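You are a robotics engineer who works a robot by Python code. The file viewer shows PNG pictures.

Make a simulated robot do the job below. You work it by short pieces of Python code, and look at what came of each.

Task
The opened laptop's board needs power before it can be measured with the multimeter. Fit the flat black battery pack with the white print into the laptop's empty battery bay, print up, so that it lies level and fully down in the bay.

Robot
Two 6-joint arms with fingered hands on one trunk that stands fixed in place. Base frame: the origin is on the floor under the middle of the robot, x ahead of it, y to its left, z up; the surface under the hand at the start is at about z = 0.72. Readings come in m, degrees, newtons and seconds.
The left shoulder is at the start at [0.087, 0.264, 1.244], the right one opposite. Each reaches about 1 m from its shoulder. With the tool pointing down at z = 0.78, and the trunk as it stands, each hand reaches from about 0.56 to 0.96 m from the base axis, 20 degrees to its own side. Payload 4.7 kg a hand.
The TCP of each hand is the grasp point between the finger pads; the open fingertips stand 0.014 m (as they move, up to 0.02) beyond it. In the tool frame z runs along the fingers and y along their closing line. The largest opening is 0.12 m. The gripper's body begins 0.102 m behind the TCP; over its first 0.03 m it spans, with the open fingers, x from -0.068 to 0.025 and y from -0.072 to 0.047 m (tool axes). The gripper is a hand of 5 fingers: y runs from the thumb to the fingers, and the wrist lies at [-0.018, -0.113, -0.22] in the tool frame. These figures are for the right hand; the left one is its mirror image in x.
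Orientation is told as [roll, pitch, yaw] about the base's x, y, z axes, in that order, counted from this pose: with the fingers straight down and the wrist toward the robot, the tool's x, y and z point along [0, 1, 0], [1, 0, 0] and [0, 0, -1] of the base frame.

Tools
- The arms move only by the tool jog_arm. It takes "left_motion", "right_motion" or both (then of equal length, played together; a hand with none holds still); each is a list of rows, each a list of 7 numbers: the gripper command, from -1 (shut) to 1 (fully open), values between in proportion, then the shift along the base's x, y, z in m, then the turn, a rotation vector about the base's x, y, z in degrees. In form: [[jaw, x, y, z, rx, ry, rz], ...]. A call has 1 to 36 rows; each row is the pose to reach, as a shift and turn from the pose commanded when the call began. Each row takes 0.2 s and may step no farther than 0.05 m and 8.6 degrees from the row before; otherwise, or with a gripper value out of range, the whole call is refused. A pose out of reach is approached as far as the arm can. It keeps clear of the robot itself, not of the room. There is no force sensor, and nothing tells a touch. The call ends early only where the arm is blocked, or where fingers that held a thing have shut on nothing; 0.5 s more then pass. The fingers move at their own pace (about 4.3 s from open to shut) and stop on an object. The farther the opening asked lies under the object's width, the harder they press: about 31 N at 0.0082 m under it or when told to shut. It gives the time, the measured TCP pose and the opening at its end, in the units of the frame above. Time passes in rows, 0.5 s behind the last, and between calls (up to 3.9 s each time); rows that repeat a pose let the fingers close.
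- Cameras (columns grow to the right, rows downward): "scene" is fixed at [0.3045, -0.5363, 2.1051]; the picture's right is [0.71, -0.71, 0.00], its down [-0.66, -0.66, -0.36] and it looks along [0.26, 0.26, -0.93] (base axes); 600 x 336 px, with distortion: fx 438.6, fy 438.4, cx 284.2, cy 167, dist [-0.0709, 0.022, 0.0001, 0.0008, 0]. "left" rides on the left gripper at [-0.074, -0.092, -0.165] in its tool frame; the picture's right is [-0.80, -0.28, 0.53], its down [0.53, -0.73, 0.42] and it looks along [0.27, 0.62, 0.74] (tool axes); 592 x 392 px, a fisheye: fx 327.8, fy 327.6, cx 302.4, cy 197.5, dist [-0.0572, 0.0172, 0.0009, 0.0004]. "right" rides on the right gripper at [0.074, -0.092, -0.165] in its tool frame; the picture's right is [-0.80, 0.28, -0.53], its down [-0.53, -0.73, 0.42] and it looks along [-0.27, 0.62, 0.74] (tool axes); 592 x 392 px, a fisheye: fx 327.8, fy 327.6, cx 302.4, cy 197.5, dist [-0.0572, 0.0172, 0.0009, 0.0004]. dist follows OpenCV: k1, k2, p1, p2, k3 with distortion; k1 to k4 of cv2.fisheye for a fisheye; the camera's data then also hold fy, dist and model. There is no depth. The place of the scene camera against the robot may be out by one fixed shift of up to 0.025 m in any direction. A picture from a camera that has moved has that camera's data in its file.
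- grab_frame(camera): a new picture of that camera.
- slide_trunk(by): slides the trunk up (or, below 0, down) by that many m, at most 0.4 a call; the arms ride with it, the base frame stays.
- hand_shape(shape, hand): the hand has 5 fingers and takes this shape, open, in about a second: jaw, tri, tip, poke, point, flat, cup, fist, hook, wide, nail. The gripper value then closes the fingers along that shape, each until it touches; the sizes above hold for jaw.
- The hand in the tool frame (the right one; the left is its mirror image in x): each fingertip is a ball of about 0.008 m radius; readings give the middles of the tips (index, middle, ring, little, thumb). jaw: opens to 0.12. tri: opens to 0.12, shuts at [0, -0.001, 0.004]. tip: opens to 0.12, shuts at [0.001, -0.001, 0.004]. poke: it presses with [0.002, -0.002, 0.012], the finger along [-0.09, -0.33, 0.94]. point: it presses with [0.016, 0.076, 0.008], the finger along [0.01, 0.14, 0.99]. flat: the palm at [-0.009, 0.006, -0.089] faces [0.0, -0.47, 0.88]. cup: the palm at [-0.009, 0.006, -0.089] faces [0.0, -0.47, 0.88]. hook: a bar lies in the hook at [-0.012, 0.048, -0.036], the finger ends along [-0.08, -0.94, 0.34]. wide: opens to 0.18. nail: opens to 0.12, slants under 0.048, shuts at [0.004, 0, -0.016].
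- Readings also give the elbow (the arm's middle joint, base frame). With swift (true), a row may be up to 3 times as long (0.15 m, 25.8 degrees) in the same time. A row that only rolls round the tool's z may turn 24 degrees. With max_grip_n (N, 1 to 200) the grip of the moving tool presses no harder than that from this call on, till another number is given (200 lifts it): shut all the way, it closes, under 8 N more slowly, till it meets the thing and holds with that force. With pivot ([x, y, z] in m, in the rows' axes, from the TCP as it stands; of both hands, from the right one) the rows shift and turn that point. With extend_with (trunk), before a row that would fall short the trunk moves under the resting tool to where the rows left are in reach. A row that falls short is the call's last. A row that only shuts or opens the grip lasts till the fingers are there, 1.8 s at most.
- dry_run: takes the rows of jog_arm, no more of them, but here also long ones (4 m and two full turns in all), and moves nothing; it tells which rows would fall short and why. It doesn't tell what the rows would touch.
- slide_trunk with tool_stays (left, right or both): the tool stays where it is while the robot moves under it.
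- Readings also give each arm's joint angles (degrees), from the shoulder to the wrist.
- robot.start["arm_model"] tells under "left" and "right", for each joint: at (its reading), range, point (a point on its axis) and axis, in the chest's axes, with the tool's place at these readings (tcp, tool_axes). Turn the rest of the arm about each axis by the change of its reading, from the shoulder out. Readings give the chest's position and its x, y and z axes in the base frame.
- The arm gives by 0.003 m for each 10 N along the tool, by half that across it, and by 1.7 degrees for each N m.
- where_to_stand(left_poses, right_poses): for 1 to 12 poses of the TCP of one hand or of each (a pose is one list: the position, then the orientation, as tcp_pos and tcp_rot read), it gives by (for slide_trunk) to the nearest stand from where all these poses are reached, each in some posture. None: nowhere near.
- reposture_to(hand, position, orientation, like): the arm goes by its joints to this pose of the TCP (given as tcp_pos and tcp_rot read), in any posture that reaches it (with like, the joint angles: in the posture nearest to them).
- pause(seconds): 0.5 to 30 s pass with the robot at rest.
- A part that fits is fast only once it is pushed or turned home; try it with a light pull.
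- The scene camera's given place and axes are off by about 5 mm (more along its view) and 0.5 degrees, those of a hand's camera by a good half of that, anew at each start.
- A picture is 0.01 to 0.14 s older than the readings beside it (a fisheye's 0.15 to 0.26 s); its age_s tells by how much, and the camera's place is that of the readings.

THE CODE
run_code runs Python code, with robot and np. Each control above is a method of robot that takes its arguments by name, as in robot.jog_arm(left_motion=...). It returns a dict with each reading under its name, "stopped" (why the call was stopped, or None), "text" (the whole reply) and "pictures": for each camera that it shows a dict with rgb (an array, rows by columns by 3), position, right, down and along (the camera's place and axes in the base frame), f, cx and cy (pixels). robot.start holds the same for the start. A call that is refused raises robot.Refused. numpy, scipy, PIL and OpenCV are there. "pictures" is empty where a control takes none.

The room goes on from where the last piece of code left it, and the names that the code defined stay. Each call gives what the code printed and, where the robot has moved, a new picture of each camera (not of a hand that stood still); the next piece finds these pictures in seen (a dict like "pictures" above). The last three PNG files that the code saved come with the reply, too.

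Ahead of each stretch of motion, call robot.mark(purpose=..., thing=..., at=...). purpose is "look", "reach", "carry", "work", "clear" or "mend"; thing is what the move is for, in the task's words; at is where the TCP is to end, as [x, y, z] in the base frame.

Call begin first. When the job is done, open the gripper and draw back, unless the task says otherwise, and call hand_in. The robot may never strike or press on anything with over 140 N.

Request:
begin()

```text
The code runs in /workdir/runs/start0.
t: 0.0
left_tcp_pos: [0.7037, 0.0953, 1.0286]
left_tcp_rot: [0.0, -0.1, 0.0]
left_finger_gap: 0.1198
left_shape: jaw
left_fingertips: [[-0.0073, 0.0688, 0.0042], [0.0132, 0.0676, 0.0049], [0.0327, 0.0685, 0.0002], [0.0511, 0.0667, -0.0218], [-0.0005, -0.0692, 0.0034]]
left_joint angles: [50.4, -4.7, 0.0, 104.4, -8.7, -115.7, 11.3]
left_elbow: [0.4125, 0.1808, 0.9773]
right_tcp_pos: [0.5803, -0.4064, 1.0283]
right_tcp_rot: [0.1, 0.1, 0.0]
right_finger_gap: 0.1196
right_shape: jaw
right_fingertips: [[0.0077, 0.0681, 0.0049], [-0.0125, 0.0676, 0.0055], [-0.0336, 0.0689, 0.0005], [-0.0509, 0.0673, -0.022], [-0.0002, -0.0691, 0.0032]]
right_joint angles: [29.2, 52.4, 0.0, 125.4, 50.3, -104.5, 35.2]
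right_elbow: [0.2808, -0.585, 1.038]
trunk travel left (down, up): [-0.713, 0.227]
chest position: [0.0052, -0.0017, 1.2349]
chest axes: [[1.0, -0.0002, -0.0043], [0.0002, 1.0, 0.0018], [0.0043, -0.0018, 1.0]]
at 0 s; pictures: scene, right, left
```

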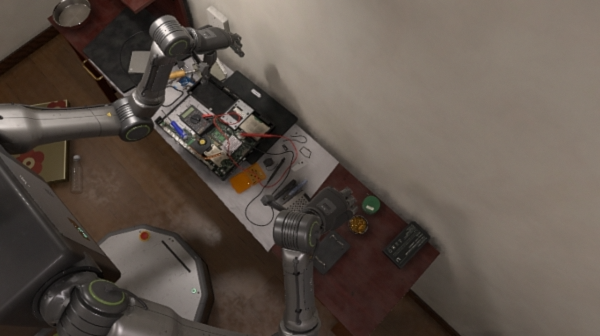

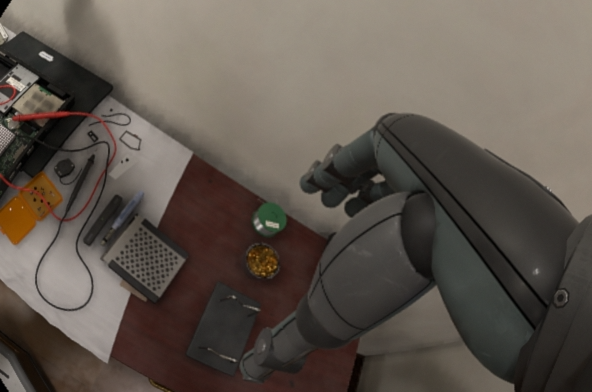

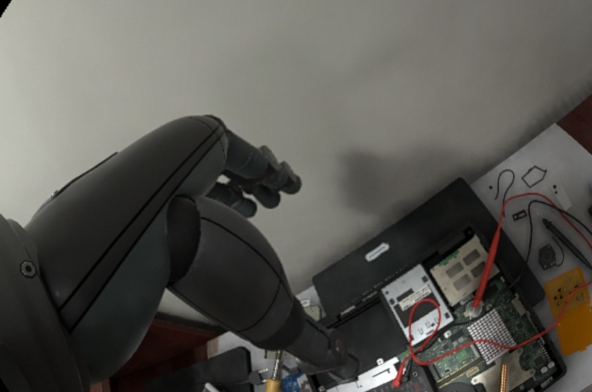

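```python
import cv2, os
from PIL import Image
S=robot.start
print(S.keys())
for k,p in S['pictures'].items():
    print(k,{a:(b if a!='rgb' else b.shape) for a,b in p.items()})
def up(p,box,s,name):
    im=Image.fromarray(p['rgb'] if isinstance(p,dict) else p).crop(box)
    im=im.resize((im.width*s,im.height*s),Image.BICUBIC); im.save(name)
P=S['pictures']
up(P['scene'],(130,40,330,210),6,'a.png')
up(P['scene'],(290,170,460,300),7,'b.png')
up(P['left'],(280,160,592,392),4,'c.png')
print(S['arm_model'])
```

```text
dict_keys(['stopped', 'text', 't', 'left_tcp_pos', 'left_tcp_rot', 'left_finger_gap', 'left_shape', 'left_fingertips', 'left_joint angles', 'left_elbow', 'right_tcp_pos', 'right_tcp_rot', 'right_finger_gap', 'right_shape', 'right_fingertips', 'right_joint angles', 'right_elbow', 'trunk travel left (down, up)', 'chest position', 'chest axes', 'pictures', 'arm_model'])
scene {'position': array([ 0.3045, -0.5363,  2.1051]), 'right': array([ 0.7074, -0.7068,  0.    ]), 'down': array([-0.6589, -0.6594, -0.362 ]), 'along': array([ 0.2559,  0.2561, -0.9322]), 'f': 438.6, 'cx': 284.2, 'cy': 167.0, 'fy': 438.4, 'dist': array([-0.0709,  0.022 ,  0.0001,  0.0008,  0.    ]), 'model': 'radial', 'age_s': 0.051, 'rgb': (336, 600, 3)}
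right {'position': array([ 0.4909, -0.3338,  1.194 ]), 'right': array([ 0.2801, -0.8031,  0.5258]), 'down': array([-0.7322, -0.533 , -0.424 ]), 'along': array([ 0.6209, -0.2662, -0.7373]), 'f': 327.8, 'cx': 302.4, 'cy': 197.5, 'fy': 327.6, 'dist': array([-0.0572,  0.0172,  0.0009,  0.0004]), 'model': 'fisheye', 'age_s': 0.165, 'rgb': (392, 592, 3)}
left {'position': array([0.6099, 0.0211, 1.1946]), 'right': array([-0.2771, -0.8029, -0.5278]), 'down': array([-0.7329,  0.5319, -0.4242]), 'along': array([ 0.6213,  0.2692, -0.7359]), 'f': 327.8, 'cx': 302.4, 'cy': 197.5, 'fy': 327.6, 'dist': array([-0.0572,  0.0172,  0.0009,  0.0004]), 'model': 'fisheye', 'age_s': 0.182, 'rgb': (392, 592, 3)}
{'left': {'at': [50.36, -4.71, 0.0, 104.42, -8.67, -115.71, 11.27], 'range': [[-66.0, 170.0], [-23.0, 147.0], [0.0, 0.0], [2.0, 144.0], [-164.0, 164.0], [-115.0, 115.0], [-172.0, 172.0]], 'point': [[0.0646, 0.1935, 0.0003], [0.0818, 0.2666, 0.0079], [0.1737, 0.2433, -0.0782], [0.4087, 0.1814, -0.2551], [0.4818, 0.1557, -0.1781], [0.5785, 0.1172, 0.0176], [0.612, 0.117, -0.026]], 'axis': [[0.0013, -0.9559, -0.2938], [0.6347, -0.2263, 0.7389], [0.0, 0.0, 0.0], [-0.287, -0.9568, -0.0464], [-0.4361, 0.1737, -0.883], [-0.1552, -0.981, -0.1163], [-0.6095, 0.0025, 0.7928]], 'slides': [False, False, False, False, False, False, False], 'tcp': [0.694, 0.0987, -0.2015], 'tool_axes': [[0.0004, 1.0, -0.0028], [1.0, -0.0003, 0.0096], [0.0096, -0.0028, -1.0]]}, 'right': {'at': [29.24, 52.43, 0.0, 125.41, 50.28, -104.45, 35.16], 'range': [[-66.0, 170.0], [-23.0, 147.0], [0.0, 0.0], [2.0, 144.0], [-164.0, 164.0], [-115.0, 115.0], [-172.0, 172.0]], 'point': [[0.0646, -0.1891, 0.001], [0.0755, -0.2638, 0.0039], [0.1269, -0.3615, -0.0611], [0.275, -0.5847, -0.1975], [0.3517, -0.5437, -0.1314], [0.4575, -0.4195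, 0.0187], [0.4909, -0.4196, -0.025]], 'axis': [[-0.0013, -0.9548, 0.2972], [-0.8705, -0.1452, -0.4702], [0.0, 0.0, 0.0], [-0.285, -0.6302, 0.7222], [0.477, 0.5603, 0.6772], [0.4574, -0.8162, 0.3531], [0.6077, -0.003, -0.7941]], 'slides': [False, False, False, False, False, False, False], 'tcp': [0.5725, -0.4024, -0.2008], 'tool_axes': [[0.0, 1.0, -0.0038], [1.0, 0.0001, 0.0074], [0.0074, -0.0038, -1.0]]}}
at 0 s; pictures: a.png, b.png, c.png
```

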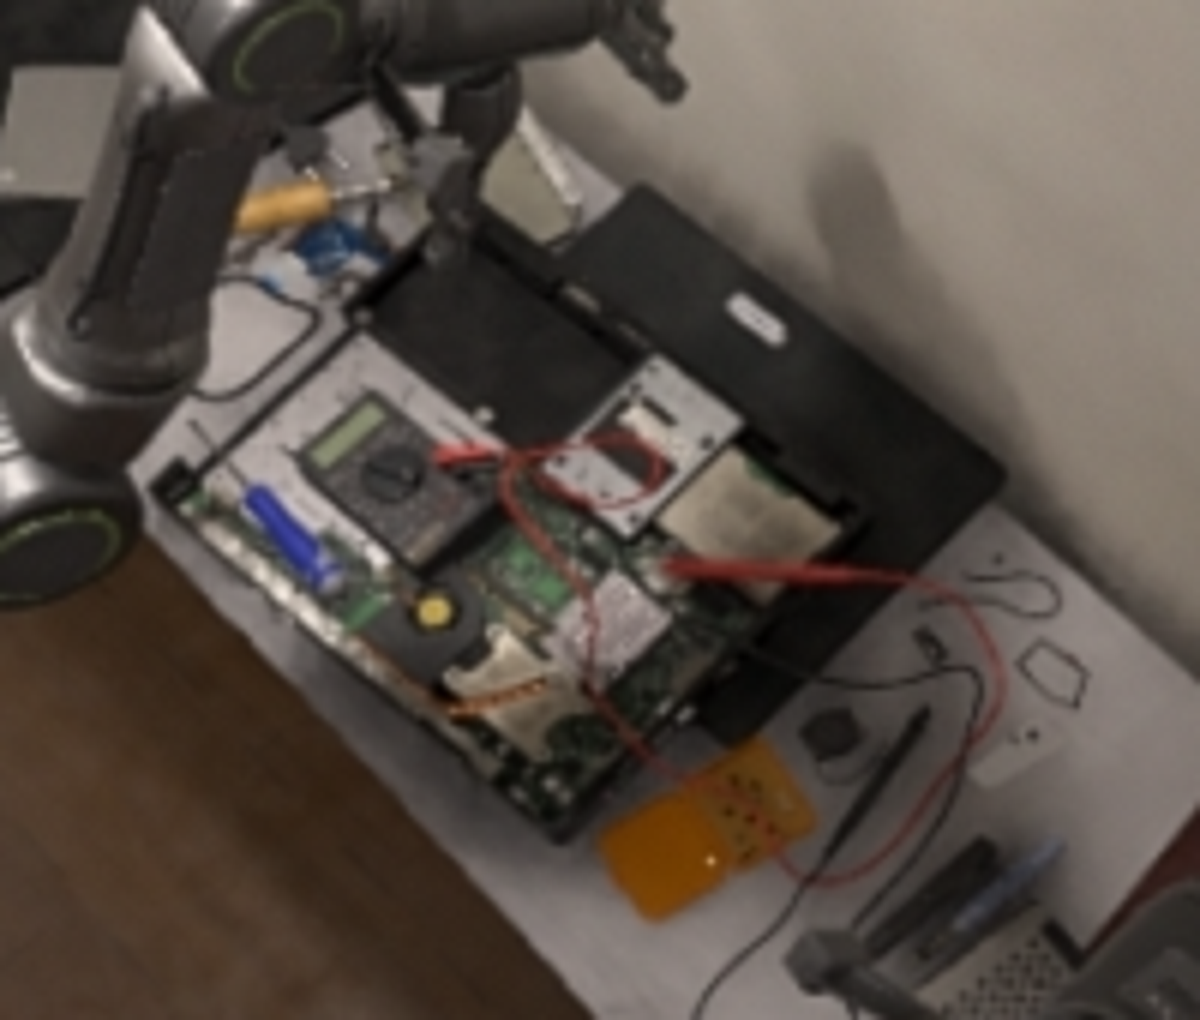

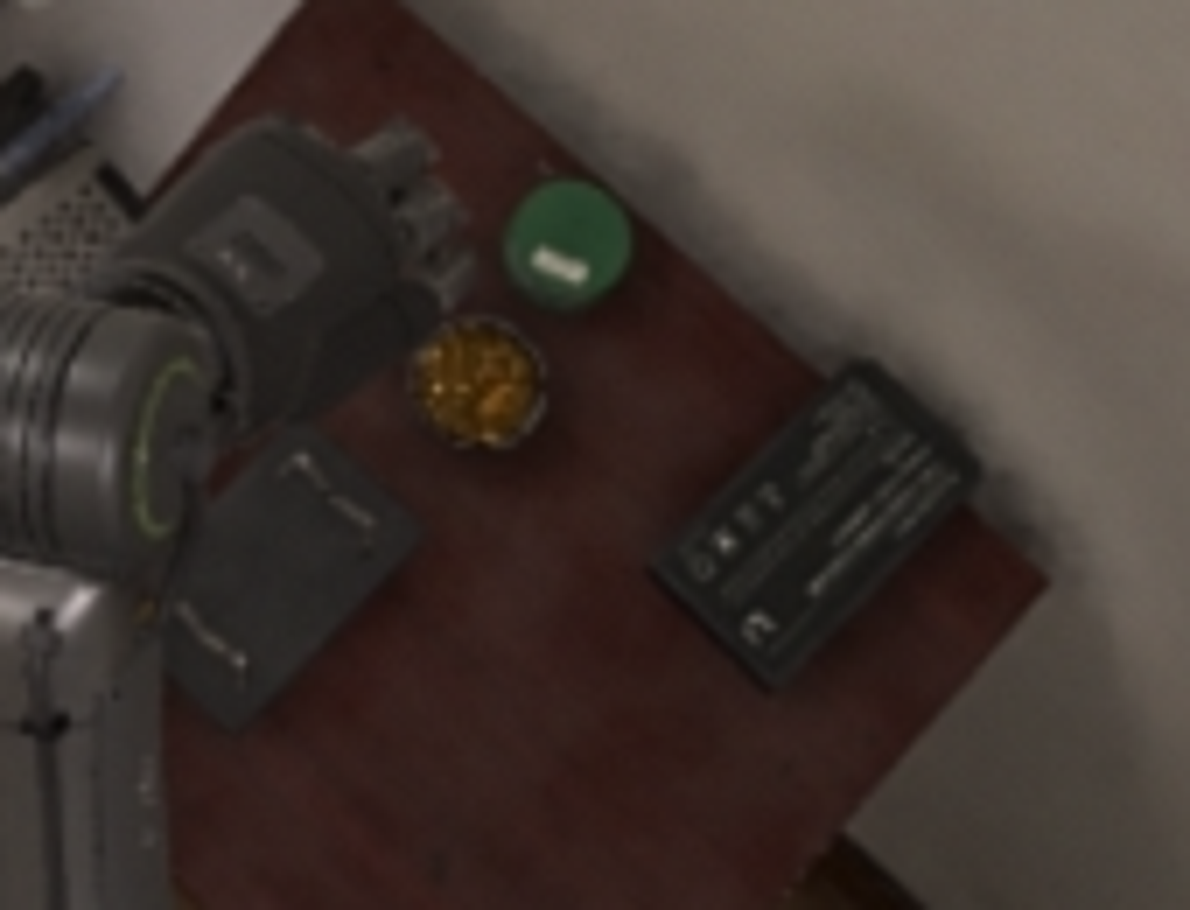

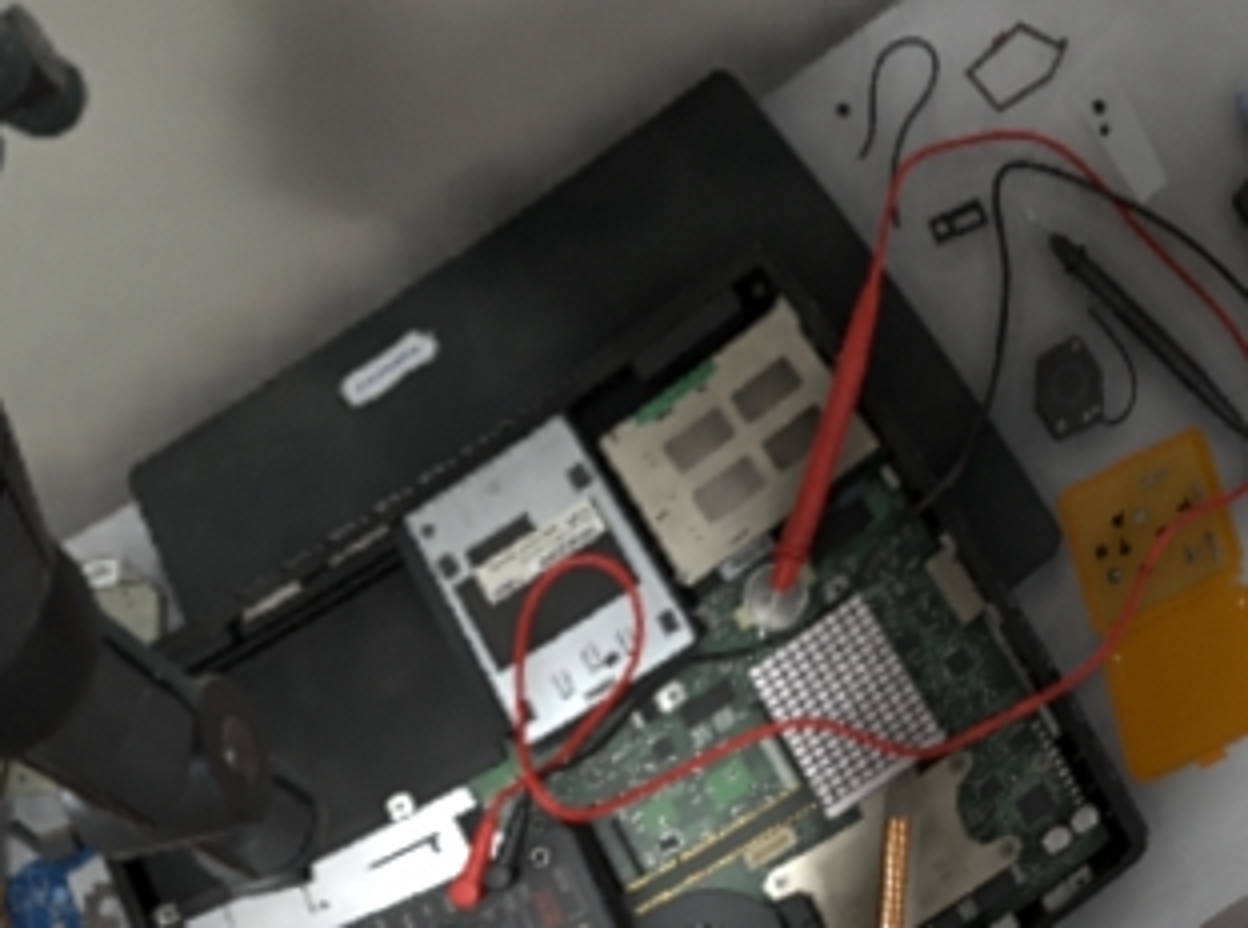

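```python
from scipy.spatial.transform import Rotation as Rot
def Kof(p): return np.array([[p['f'],0,p['cx']],[0,p['fy'],p['cy']],[0,0,1.]])
def Rof(p): return np.array([p['right'],p['down'],p['along']])
def proj(p,X):
    X=np.atleast_2d(np.asarray(X,float)); c=(X-p['position'])@Rof(p).T
    if p['model']=='fisheye':
        r=np.hypot(c[:,0],c[:,1]); th=np.arctan2(r,c[:,2]); k=p['dist']
        td=th*(1+k[0]*th**2+k[1]*th**4+k[2]*th**6+k[3]*th**8)
        s=td/np.maximum(r,1e-9)
        return np.c_[p['cx']+p['f']*c[:,0]*s,p['cy']+p['fy']*c[:,1]*s]
    u,_=cv2.projectPoints(c.reshape(-1,1,3),np.zeros(3),np.zeros(3),Kof(p),np.array(p['dist'],float))
    return u.reshape(-1,2)
def ray(p,uv):
    uv=np.asarray(uv,float).reshape(-1,1,2)
    if p['model']=='fisheye': n=cv2.fisheye.undistortPoints(uv,Kof(p),np.array(p['dist'],float))
    else: n=cv2.undistortPoints(uv,Kof(p),np.array(p['dist'],float))
    n=n.reshape(-1,2); d=np.c_[n,np.ones(len(n))]@Rof(p)
    return d/np.linalg.norm(d,axis=1,keepdims=True)
def onz(p,uv,z):
    d=ray(p,uv); t=(z-p['position'][2])/d[:,2]
    return p['position']+d*t[:,None]
def tri(obs):
    A=np.zeros((3,3));b=np.zeros(3)
    for p,uv in obs:
        d=ray(p,uv)[0];M=np.eye(3)-np.outer(d,d);A+=M;b+=M@p['position']
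    X=np.linalg.solve(A,b)
    return X,[np.round(proj(p,X)[0]-uv,1) for p,uv in obs]
def ortho(p,xr,yr,z,res=0.0005,name=None,grid=0.02):
    # picture up = +x, left = +y
    xs=np.arange(xr[1],xr[0],-res); ys=np.arange(yr[1],yr[0],-res)
    Y,X=np.meshgrid(ys,xs)
    uv=proj(p,np.c_[X.ravel(),Y.ravel(),np.full(X.size,z)]).astype(np.float32)
    im=cv2.remap(p['rgb'],uv[:,0].reshape(X.shape),uv[:,1].reshape(X.shape),cv2.INTER_CUBIC)
    im=(255*(im/255.)**0.65).astype(np.uint8).copy()
    if grid:
        for x in np.arange(np.ceil(xr[0]/grid)*grid,xr[1],grid):
            r=int(round((xr[1]-x)/res)); cv2.line(im,(0,r),(12,r),(255,255,0),1); cv2.putText(im,'%.2f'%x,(14,r+4),0,0.4,(255,255,0),1)
            for y in np.arange(np.ceil(yr[0]/grid)*grid,yr[1],grid):
                c=int(round((yr[1]-y)/res)); cv2.circle(im,(c,r),1,(0,255,255),-1)
        for y in np.arange(np.ceil(yr[0]/grid)*grid,yr[1],grid):
            c=int(round((yr[1]-y)/res)); cv2.line(im,(c,0),(c,12),(255,255,0),1); cv2.putText(im,'%.2f'%y,(c-16,24),0,0.35,(255,255,0),1)
    if name: Image.fromarray(im).save(name)
    return im
sc=P['scene']
a=lambda u,v:(130+u/6-0.5,40+v/6-0.5)
b=lambda u,v:(290+u/7-0.5,170+v/7-0.5)
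c=lambda u,v:(280+u/4-0.5,160+v/4-0.5)
print(onz(sc,[b(650,565),b(772,692),b(985,462),b(865,355)],0.74))
print('table',onz(sc,[b(1050,580),b(400,0),b(790,880)],0.72))
print(tri([(sc,a(757,320)),(P['left'],c(388,368))]))
print(tri([(sc,a(655,355)),(P['left'],c(405,518))]))
print(tri([(sc,a(745,422)),(P['left'],c(560,416))]))
print(tri([(sc,a(630,537)),(P['left'],c(695,638))]))
print(tri([(sc,a(485,414)),(P['left'],c(400,805))]))
print(tri([(sc,a(362,317)),(P['left'],c(167,913))]))
print(tri([(sc,a(998,558)),(P['left'],c(843,108))]))
ortho(sc,(0.35,0.95),(-0.85,0.35),0.73,0.001,'a.png',0.05)
ortho(P['left'],(0.45,0.9),(-0.25,0.3),0.75,0.0005,'b.png')
ortho(sc,(0.45,0.9),(-0.25,0.3),0.75,0.0005,'c.png')
```

```text
[[ 0.69889715 -0.57554337  0.74      ]
 [ 0.69419646 -0.65082125  0.74      ]
 [ 0.84204979 -0.65378287  0.74      ]
 [ 0.84213873 -0.58305209  0.74      ]]
table [[ 0.82808945 -0.71091524  0.72      ]
 [ 0.82778352 -0.31154386  0.72      ]
 [ 0.6426068  -0.71100302  0.72      ]]
(array([0.79867169, 0.0966886 , 0.77815356]), [array([ 0.5, -1.1]), array([2.2, 2. ])])
(array([0.73511289, 0.10828612, 0.80341111]), [array([ 1.2, -1.4]), array([2.4, 4.1])])
(array([0.74881316, 0.05179556, 0.7781406 ]), [array([ 1. , -1.2]), array([2. , 3.3])])
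(array([0.65900199, 0.04830543, 0.76236796]), [array([ 2., -1.]), array([0.7, 5.7])])
(array([0.65373142, 0.16484833, 0.75933235]), [array([ 2.6, -0.4]), array([-1.5,  6.1])])
(array([0.66193303, 0.31468373, 0.67081163]), [array([2. , 1.2]), array([-3.9,  2.7])])
(array([ 0.80266066, -0.09850584,  0.7411087 ]), [array([ 0.8, -1.2]), array([2. , 2.6])])
at 0 s; pictures: a.png, b.png, c.png
```

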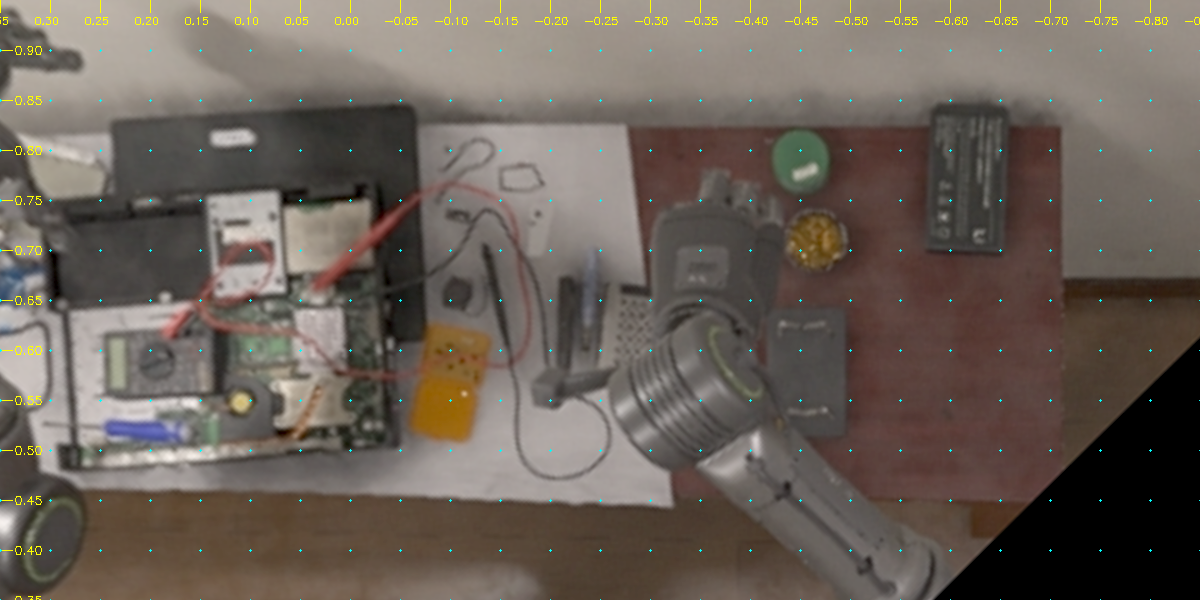

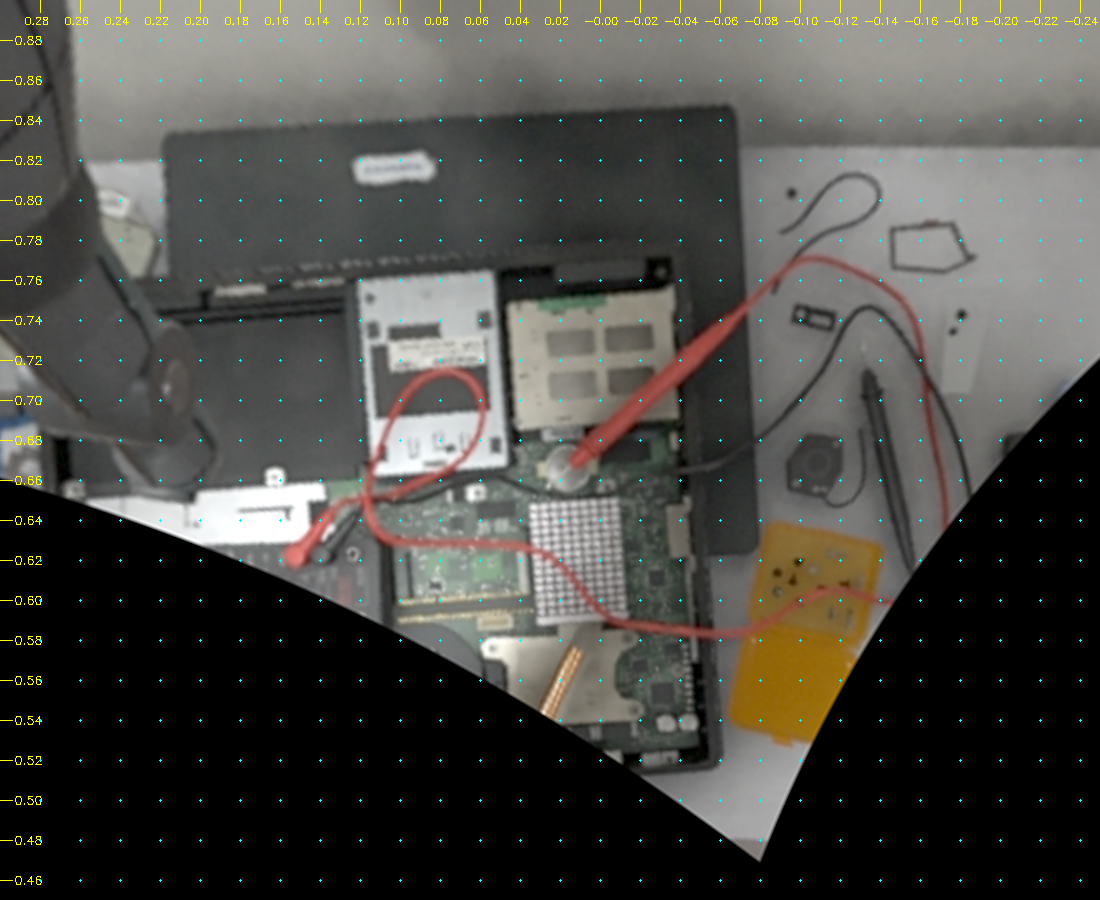

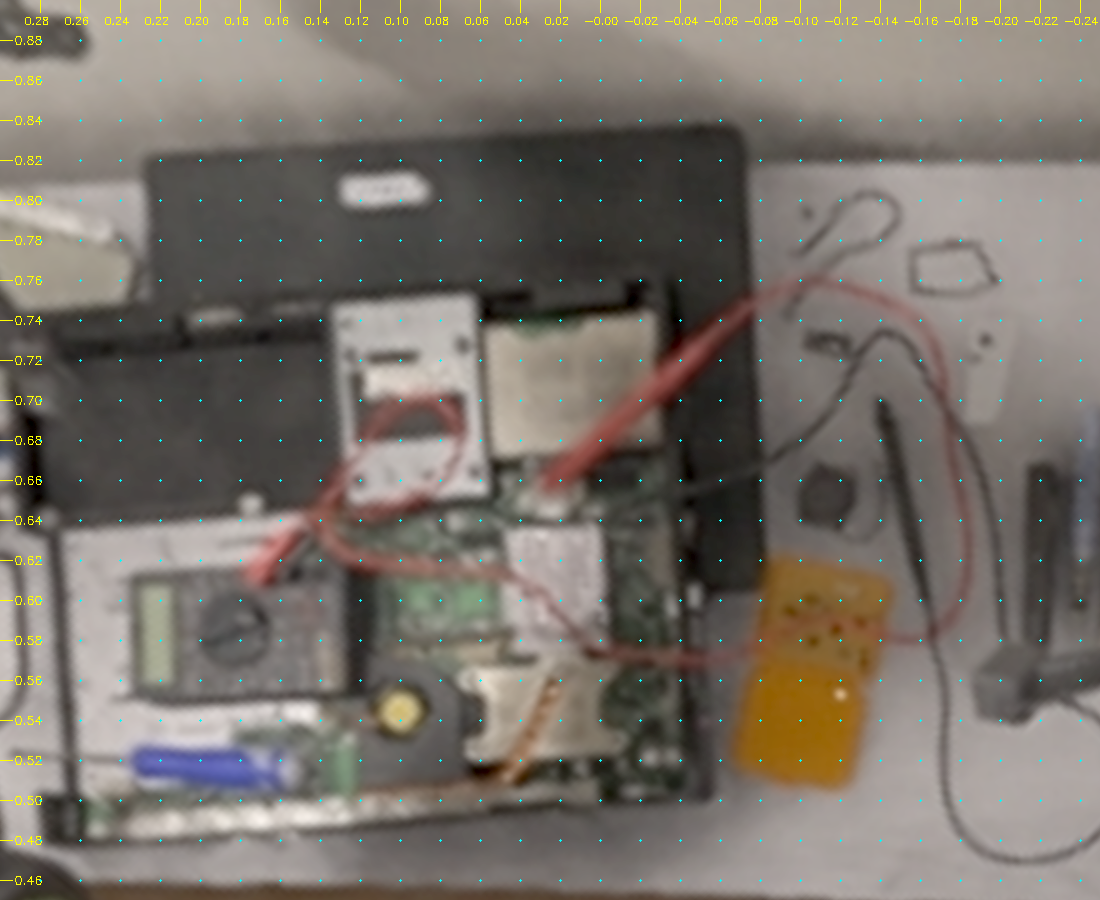

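```python
def wts(**k):
    try:
        r=robot.where_to_stand(**k); return r['text']
    except robot.Refused as e: return 'REF '+str(e)
for pose in ([0.77,-0.615,0.74,0,0,90],[0.77,-0.615,0.74,0,0,-90],[0.70,0.195,0.77,0,0,3],[0.70,0.195,0.85,0,0,3],[0.70,0.195,0.77,0,0,93],[0.70,0.195,0.77,15,0,3],[0.70,0.195,0.77,0,-20,3]):
    print(pose,wts(right_poses=[pose]))
print(onz(sc,[(412,292),(455,333)],0.0),onz(sc,[(412,289),(459,333)],0.08))
up(P['right'],(0,20,200,260),5,'a.png')
up(P['right'],(150,170,400,392),5,'b.png')
up(sc,(370,210,445,280),14,'c.png')
```

```text
[0.77, -0.615, 0.74, 0, 0, 90] by: None
[0.77, -0.615, 0.74, 0, 0, -90] by: -0.2
[0.7, 0.195, 0.77, 0, 0, 3] by: None
[0.7, 0.195, 0.85, 0, 0, 3] by: None
[0.7, 0.195, 0.77, 0, 0, 93] by: None
[0.7, 0.195, 0.77, 15, 0, 3] by: None
[0.7, 0.195, 0.77, 0, -20, 3] by: None
[[ 0.86150502 -0.82485738  0.        ]
 [ 0.85876639 -1.08375566  0.        ]] [[ 0.85056862 -0.80544328  0.08      ]
 [ 0.85011514 -1.07576977  0.08      ]]
at 0 s; pictures: scene, a.png, b.png, c.png
```

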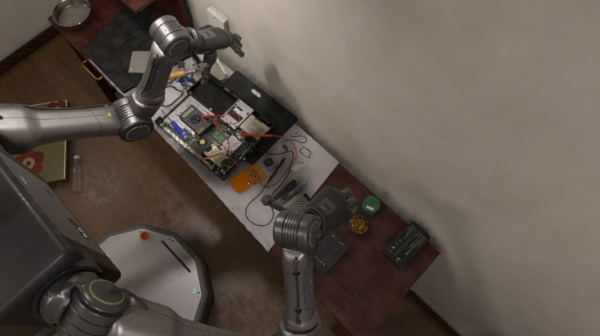

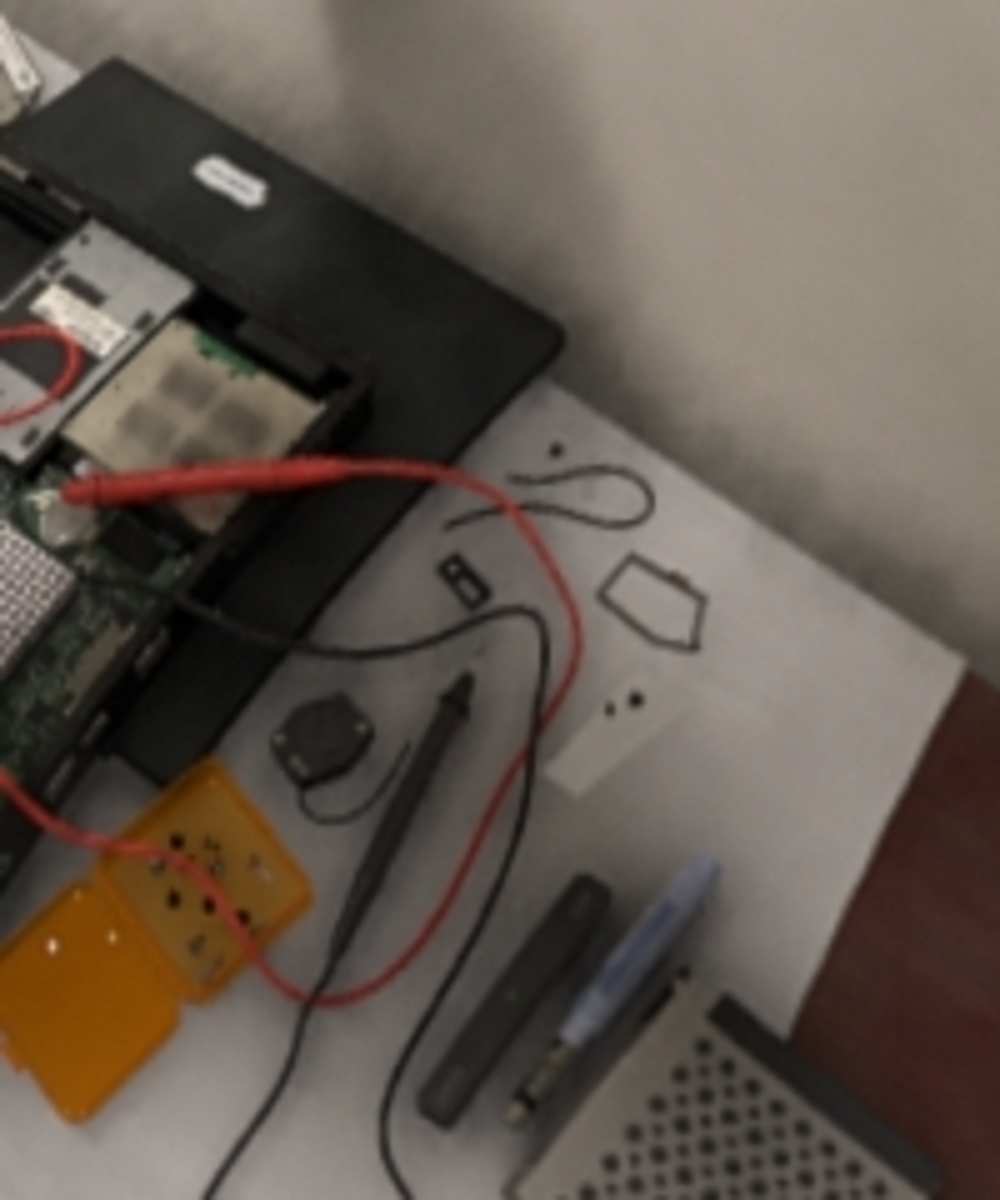

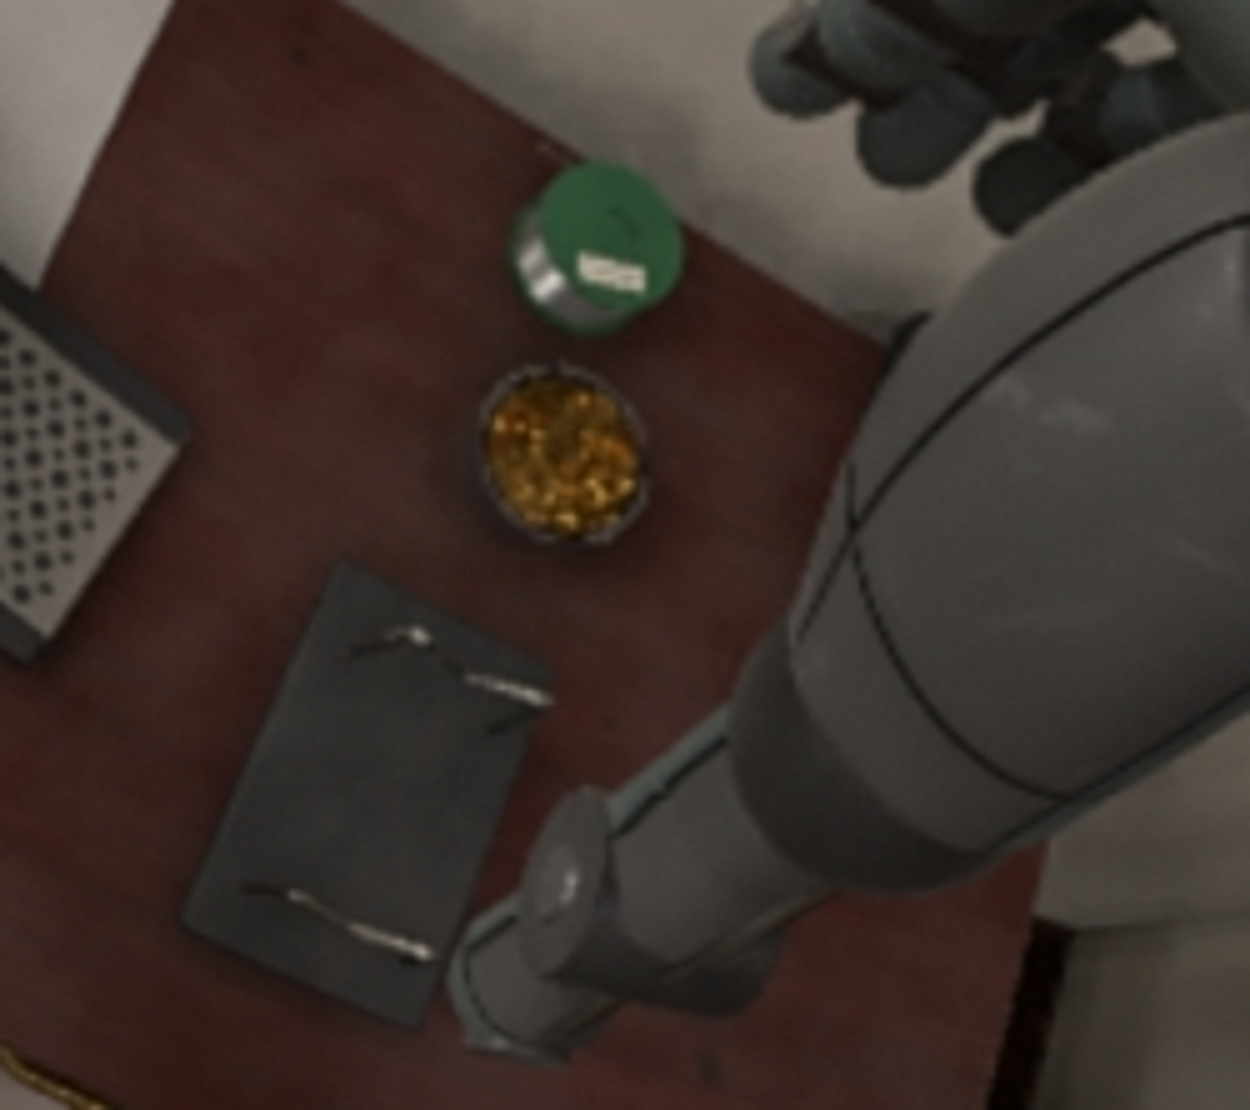

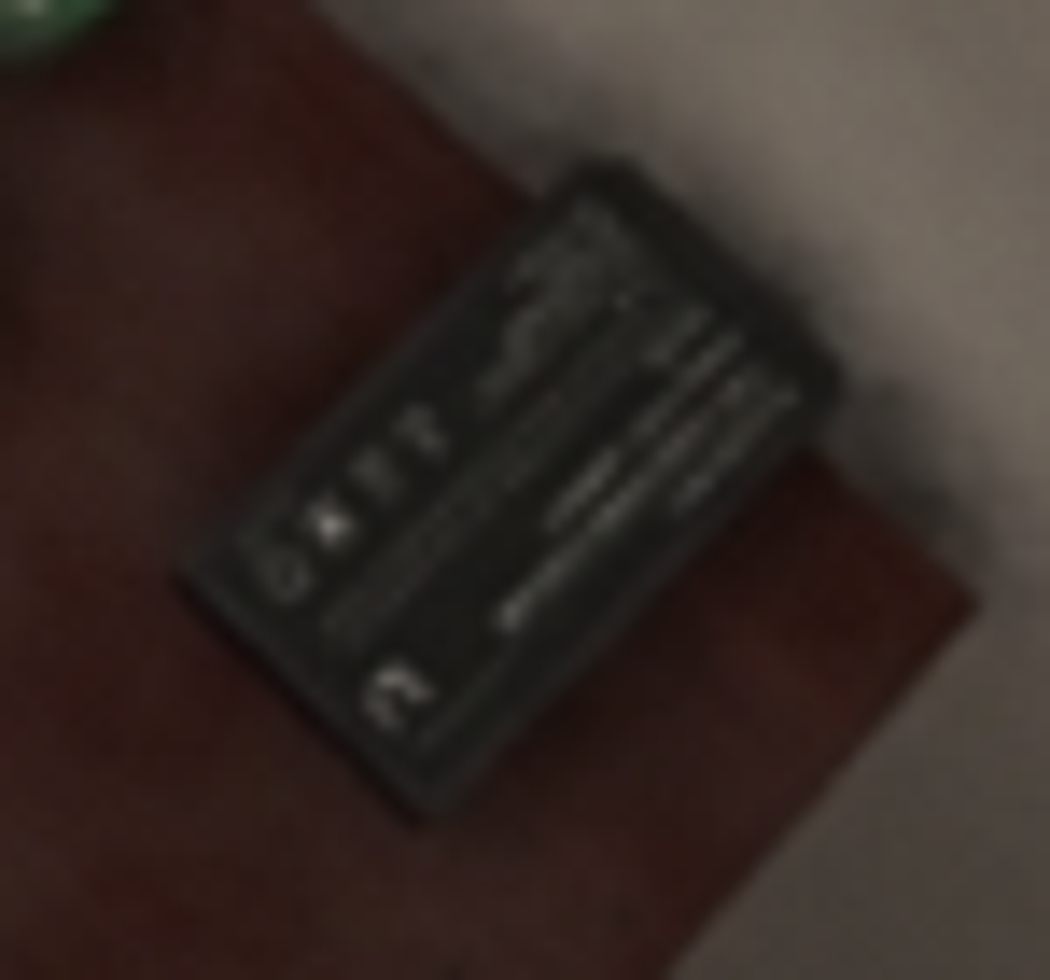

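```python
from scipy.optimize import least_squares
AM=S['arm_model']; CH0=np.array(S['chest position']); CA0=np.array(S['chest axes']).T
R0=np.array([[0,1,0],[1,0,0],[0,0,-1.]]).T
def Rtool(rpy): return Rot.from_euler('xyz',rpy,degrees=True).as_matrix()@R0
def rpy_of(R): return Rot.from_matrix(R@R0.T).as_euler('xyz',degrees=True)
def rod(a,t):
    K=np.array([[0,-a[2],a[1]],[a[2],0,-a[0]],[-a[1],a[0],0]]); return np.eye(3)+np.sin(t)*K+(1-np.cos(t))*K@K
def fk(h,q,dz=0):
    m=AM[h]; R=np.eye(3); t=np.zeros(3); pts=[]
    for i in range(7):
        p=np.array(m['point'][i]); ax=np.array(m['axis'][i]); pts.append(R@p+t)
        if i==2: continue
        Ri=rod(ax/np.linalg.norm(ax),np.radians(q[i]-m['at'][i]))
        t=t+R@(p-Ri@p); R=R@Ri
    ch=CH0+[0,0,dz]
    return CA0@(R@np.array(m['tcp'])+t)+ch, CA0@R@np.array(m['tool_axes']).T, np.array(pts)@CA0.T+ch
idx=[0,1,3,4,5,6]
def ik(h,pos,R,dz=0,q0=None,n=1):
    m=AM[h]; rg=np.array(m['range'])[idx]
    def f(x):
        q=np.zeros(7);q[idx]=x; p,Rr,_=fk(h,q,dz)
        return np.r_[p-pos,0.2*Rot.from_matrix(Rr@R.T).as_rotvec()]
    out=[]; rs=np.random.RandomState(0)
    for k in range(n):
        x0=np.array(m['at'] if q0 is None else q0)[idx] if k==0 else rs.uniform(rg[:,0],rg[:,1])
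        x0=np.clip(x0,rg[:,0]+.01,rg[:,1]-.01)
        s=least_squares(f,x0,bounds=(rg[:,0],rg[:,1]),x_scale=50,max_nfev=60)
        q=np.zeros(7);q[idx]=s.x; out.append((np.linalg.norm(s.fun),q))
    out.sort(key=lambda o:round(o[0],4))
    return out[0] if n==1 else out
np.set_printoptions(precision=4,suppress=True,linewidth=160)
for h in ('left','right'):
    p,R,pts=fk(h,S[h+'_joint angles']); print(p,rpy_of(R)); print(pts)
for dz in (0,-0.2):
  for yaw in (-90,-45,3,45,93,135):
    o=ik('right',np.array([0.70,0.195,0.78]),Rtool([0,0,yaw]),dz,n=4)
    print(dz,yaw,round(o[0][0],4),o[0][1].round(0))
for dz in (0,-0.1,-0.2,-0.3):
  for yaw in (-90,90,0):
    o=ik('right',np.array([0.765,-0.615,0.735]),Rtool([0,0,yaw]),dz,n=4)
    print('pick',dz,yaw,round(o[0][0],4),o[0][1].round(0))
```

```text
[0.6986 0.0973 1.0309] [-0.0518 -0.34    0.014 ]
[[0.0698 0.1918 1.2353]
 [0.0871 0.2649 1.2429]
 [0.1787 0.2417 1.1565]
 [0.413  0.1801 0.9786]
 [0.4864 0.1542 1.0553]
 [0.5839 0.1153 1.2505]
 [0.6172 0.1152 1.2068]]
[ 0.5764 -0.4038  1.0304] [-0.0749 -0.0768 -0.0493]
[[ 0.0698 -0.1908  1.2353]
 [ 0.0807 -0.2655  1.238 ]
 [ 0.1317 -0.3631  1.1725]
 [ 0.2791 -0.586   1.0349]
 [ 0.3561 -0.5452  1.1007]
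 [ 0.4627 -0.4214  1.2505]
 [ 0.4959 -0.4214  1.2066]]
0 -90 0.0835 [ 79. -23.   0.   6. -10. -87. 129.]
0 -45 0.0653 [ 80. -23.   0.   2. -17. -69.  89.]
0 3 0.0481 [ 61. -23.   0.  34. -15. -65.  32.]
0 45 0.0044 [ 48. -23.   0.  53.   2. -65. -19.]
0 93 0.0045 [ 73. -15.   0.  10.  43. -62. -77.]
0 135 0.0537 [  74.  -15.    0.   10.   42.  -77. -112.]
-0.2 -90 0.0479 [  97.  -23.    0.    7.   -5. -106.  128.]
-0.2 -45 0.0373 [100. -23.   0.   2. -10. -89.  87.]
-0.2 3 0.0389 [ 68. -23.   0.  59. -13. -94.  28.]
-0.2 45 0.0 [ 60. -22.   0.  70.   3. -90. -12.]
-0.2 93 0.0 [ 73. -13.   0.  45.  39. -91. -55.]
-0.2 135 0.0294 [  90.  -12.    0.   10.   51.  -94. -102.]
pick 0 -90 0.0015 [ 58.  28.   0.  10. -15. -65.  87.]
pick 0 90 0.0816 [  54.   41.    0.   10.   61.  -78. -126.]
pick 0 0 0.0 [ 39.  39.   0.  38.  50. -50. -26.]
pick -0.1 -90 0.0 [ 50.  32.   0.  42. -10. -90.  79.]
pick -0.1 90 0.0635 [  60.   44.    0.   10.   59.  -87. -123.]
pick -0.1 0 0.0 [ 37.  45.   0.  54.  47. -63. -15.]
pick -0.2 -90 0.0 [  53.   35.    0.   52.   -9. -102.   74.]
pick -0.2 90 0.053 [  67.   47.    0.   10.   57.  -96. -119.]
pick -0.2 0 0.0 [ 41.  50.   0.  62.  49. -73. -10.]
pick -0.3 -90 0.0 [  60.   38.    0.   55.   -9. -110.   69.]
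pick -0.3 90 0.0502 [  75.   50.    0.   10.   55. -103. -116.]
pick -0.3 0 0.0 [ 47.  54.   0.  64.  50. -82.  -7.]
at 0 s; pictures: none, as the robot has not moved
```

```python
def Rgrip(yaw,roll,pitch=0): return (Rot.from_euler('z',yaw,degrees=True)*Rot.from_euler('y',pitch,degrees=True)*Rot.from_euler('x',roll,degrees=True)).as_matrix()@R0
for dz in (0.05,0,-0.1,-0.2,-0.3,-0.4):
  for y in (0.195,0.17):
    s=''
    for roll in (0,5,10,15,20,25,30):
        e,q=ik('right',np.array([0.70,y,0.765]),Rgrip(3.5,roll),dz,q0=[60,-20,0,60,0,-90,10])
        s+=' %d:%.3f'%(roll,e)
        if e<1e-4: s+=str(q.round(0)); break
    print(dz,y,s)
up(sc,(30,0,270,130),5,'a.png')
up(P['left'],(80,280,380,392),4,'b.png')
```

```text
0.05 0.195  0:0.037 5:0.035 10:0.030 15:0.023 20:0.016 25:0.009 30:0.002
0.05 0.17  0:0.036 5:0.030 10:0.023 15:0.016 20:0.009 25:0.002 30:0.000[ 33. -22.   0.  60.   0. -49.  21.]
0 0.195  0:0.046 5:0.041 10:0.036 15:0.029 20:0.023 25:0.016 30:0.009
0 0.17  0:0.041 5:0.035 10:0.029 15:0.022 20:0.015 25:0.008 30:0.001
-0.1 0.195  0:0.049 5:0.044 10:0.039 15:0.033 20:0.028 25:0.022 30:0.016
-0.1 0.17  0:0.044 5:0.038 10:0.032 15:0.026 20:0.020 25:0.014 30:0.008
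-0.2 0.195  0:0.041 5:0.036 10:0.031 15:0.026 20:0.021 25:0.017 30:0.012
-0.2 0.17  0:0.035 5:0.030 10:0.024 15:0.019 20:0.014 25:0.009 30:0.004
-0.3 0.195  0:0.022 5:0.018 10:0.014 15:0.009 20:0.006 25:0.002 30:0.000[ 57. -23.   0.  85.  -1. -93.  37.]
-0.3 0.17  0:0.016 5:0.012 10:0.007 15:0.002 20:0.000[ 60. -23.   0.  85.  -7. -99.  31.]
-0.4 0.195  0:0.000[  82.  -22.    0.   66.  -14. -108.   30.]
-0.4 0.17  0:0.000[  80.  -21.    0.   71.  -14. -111.   27.]
at 0 s; pictures: a.png, b.png
```

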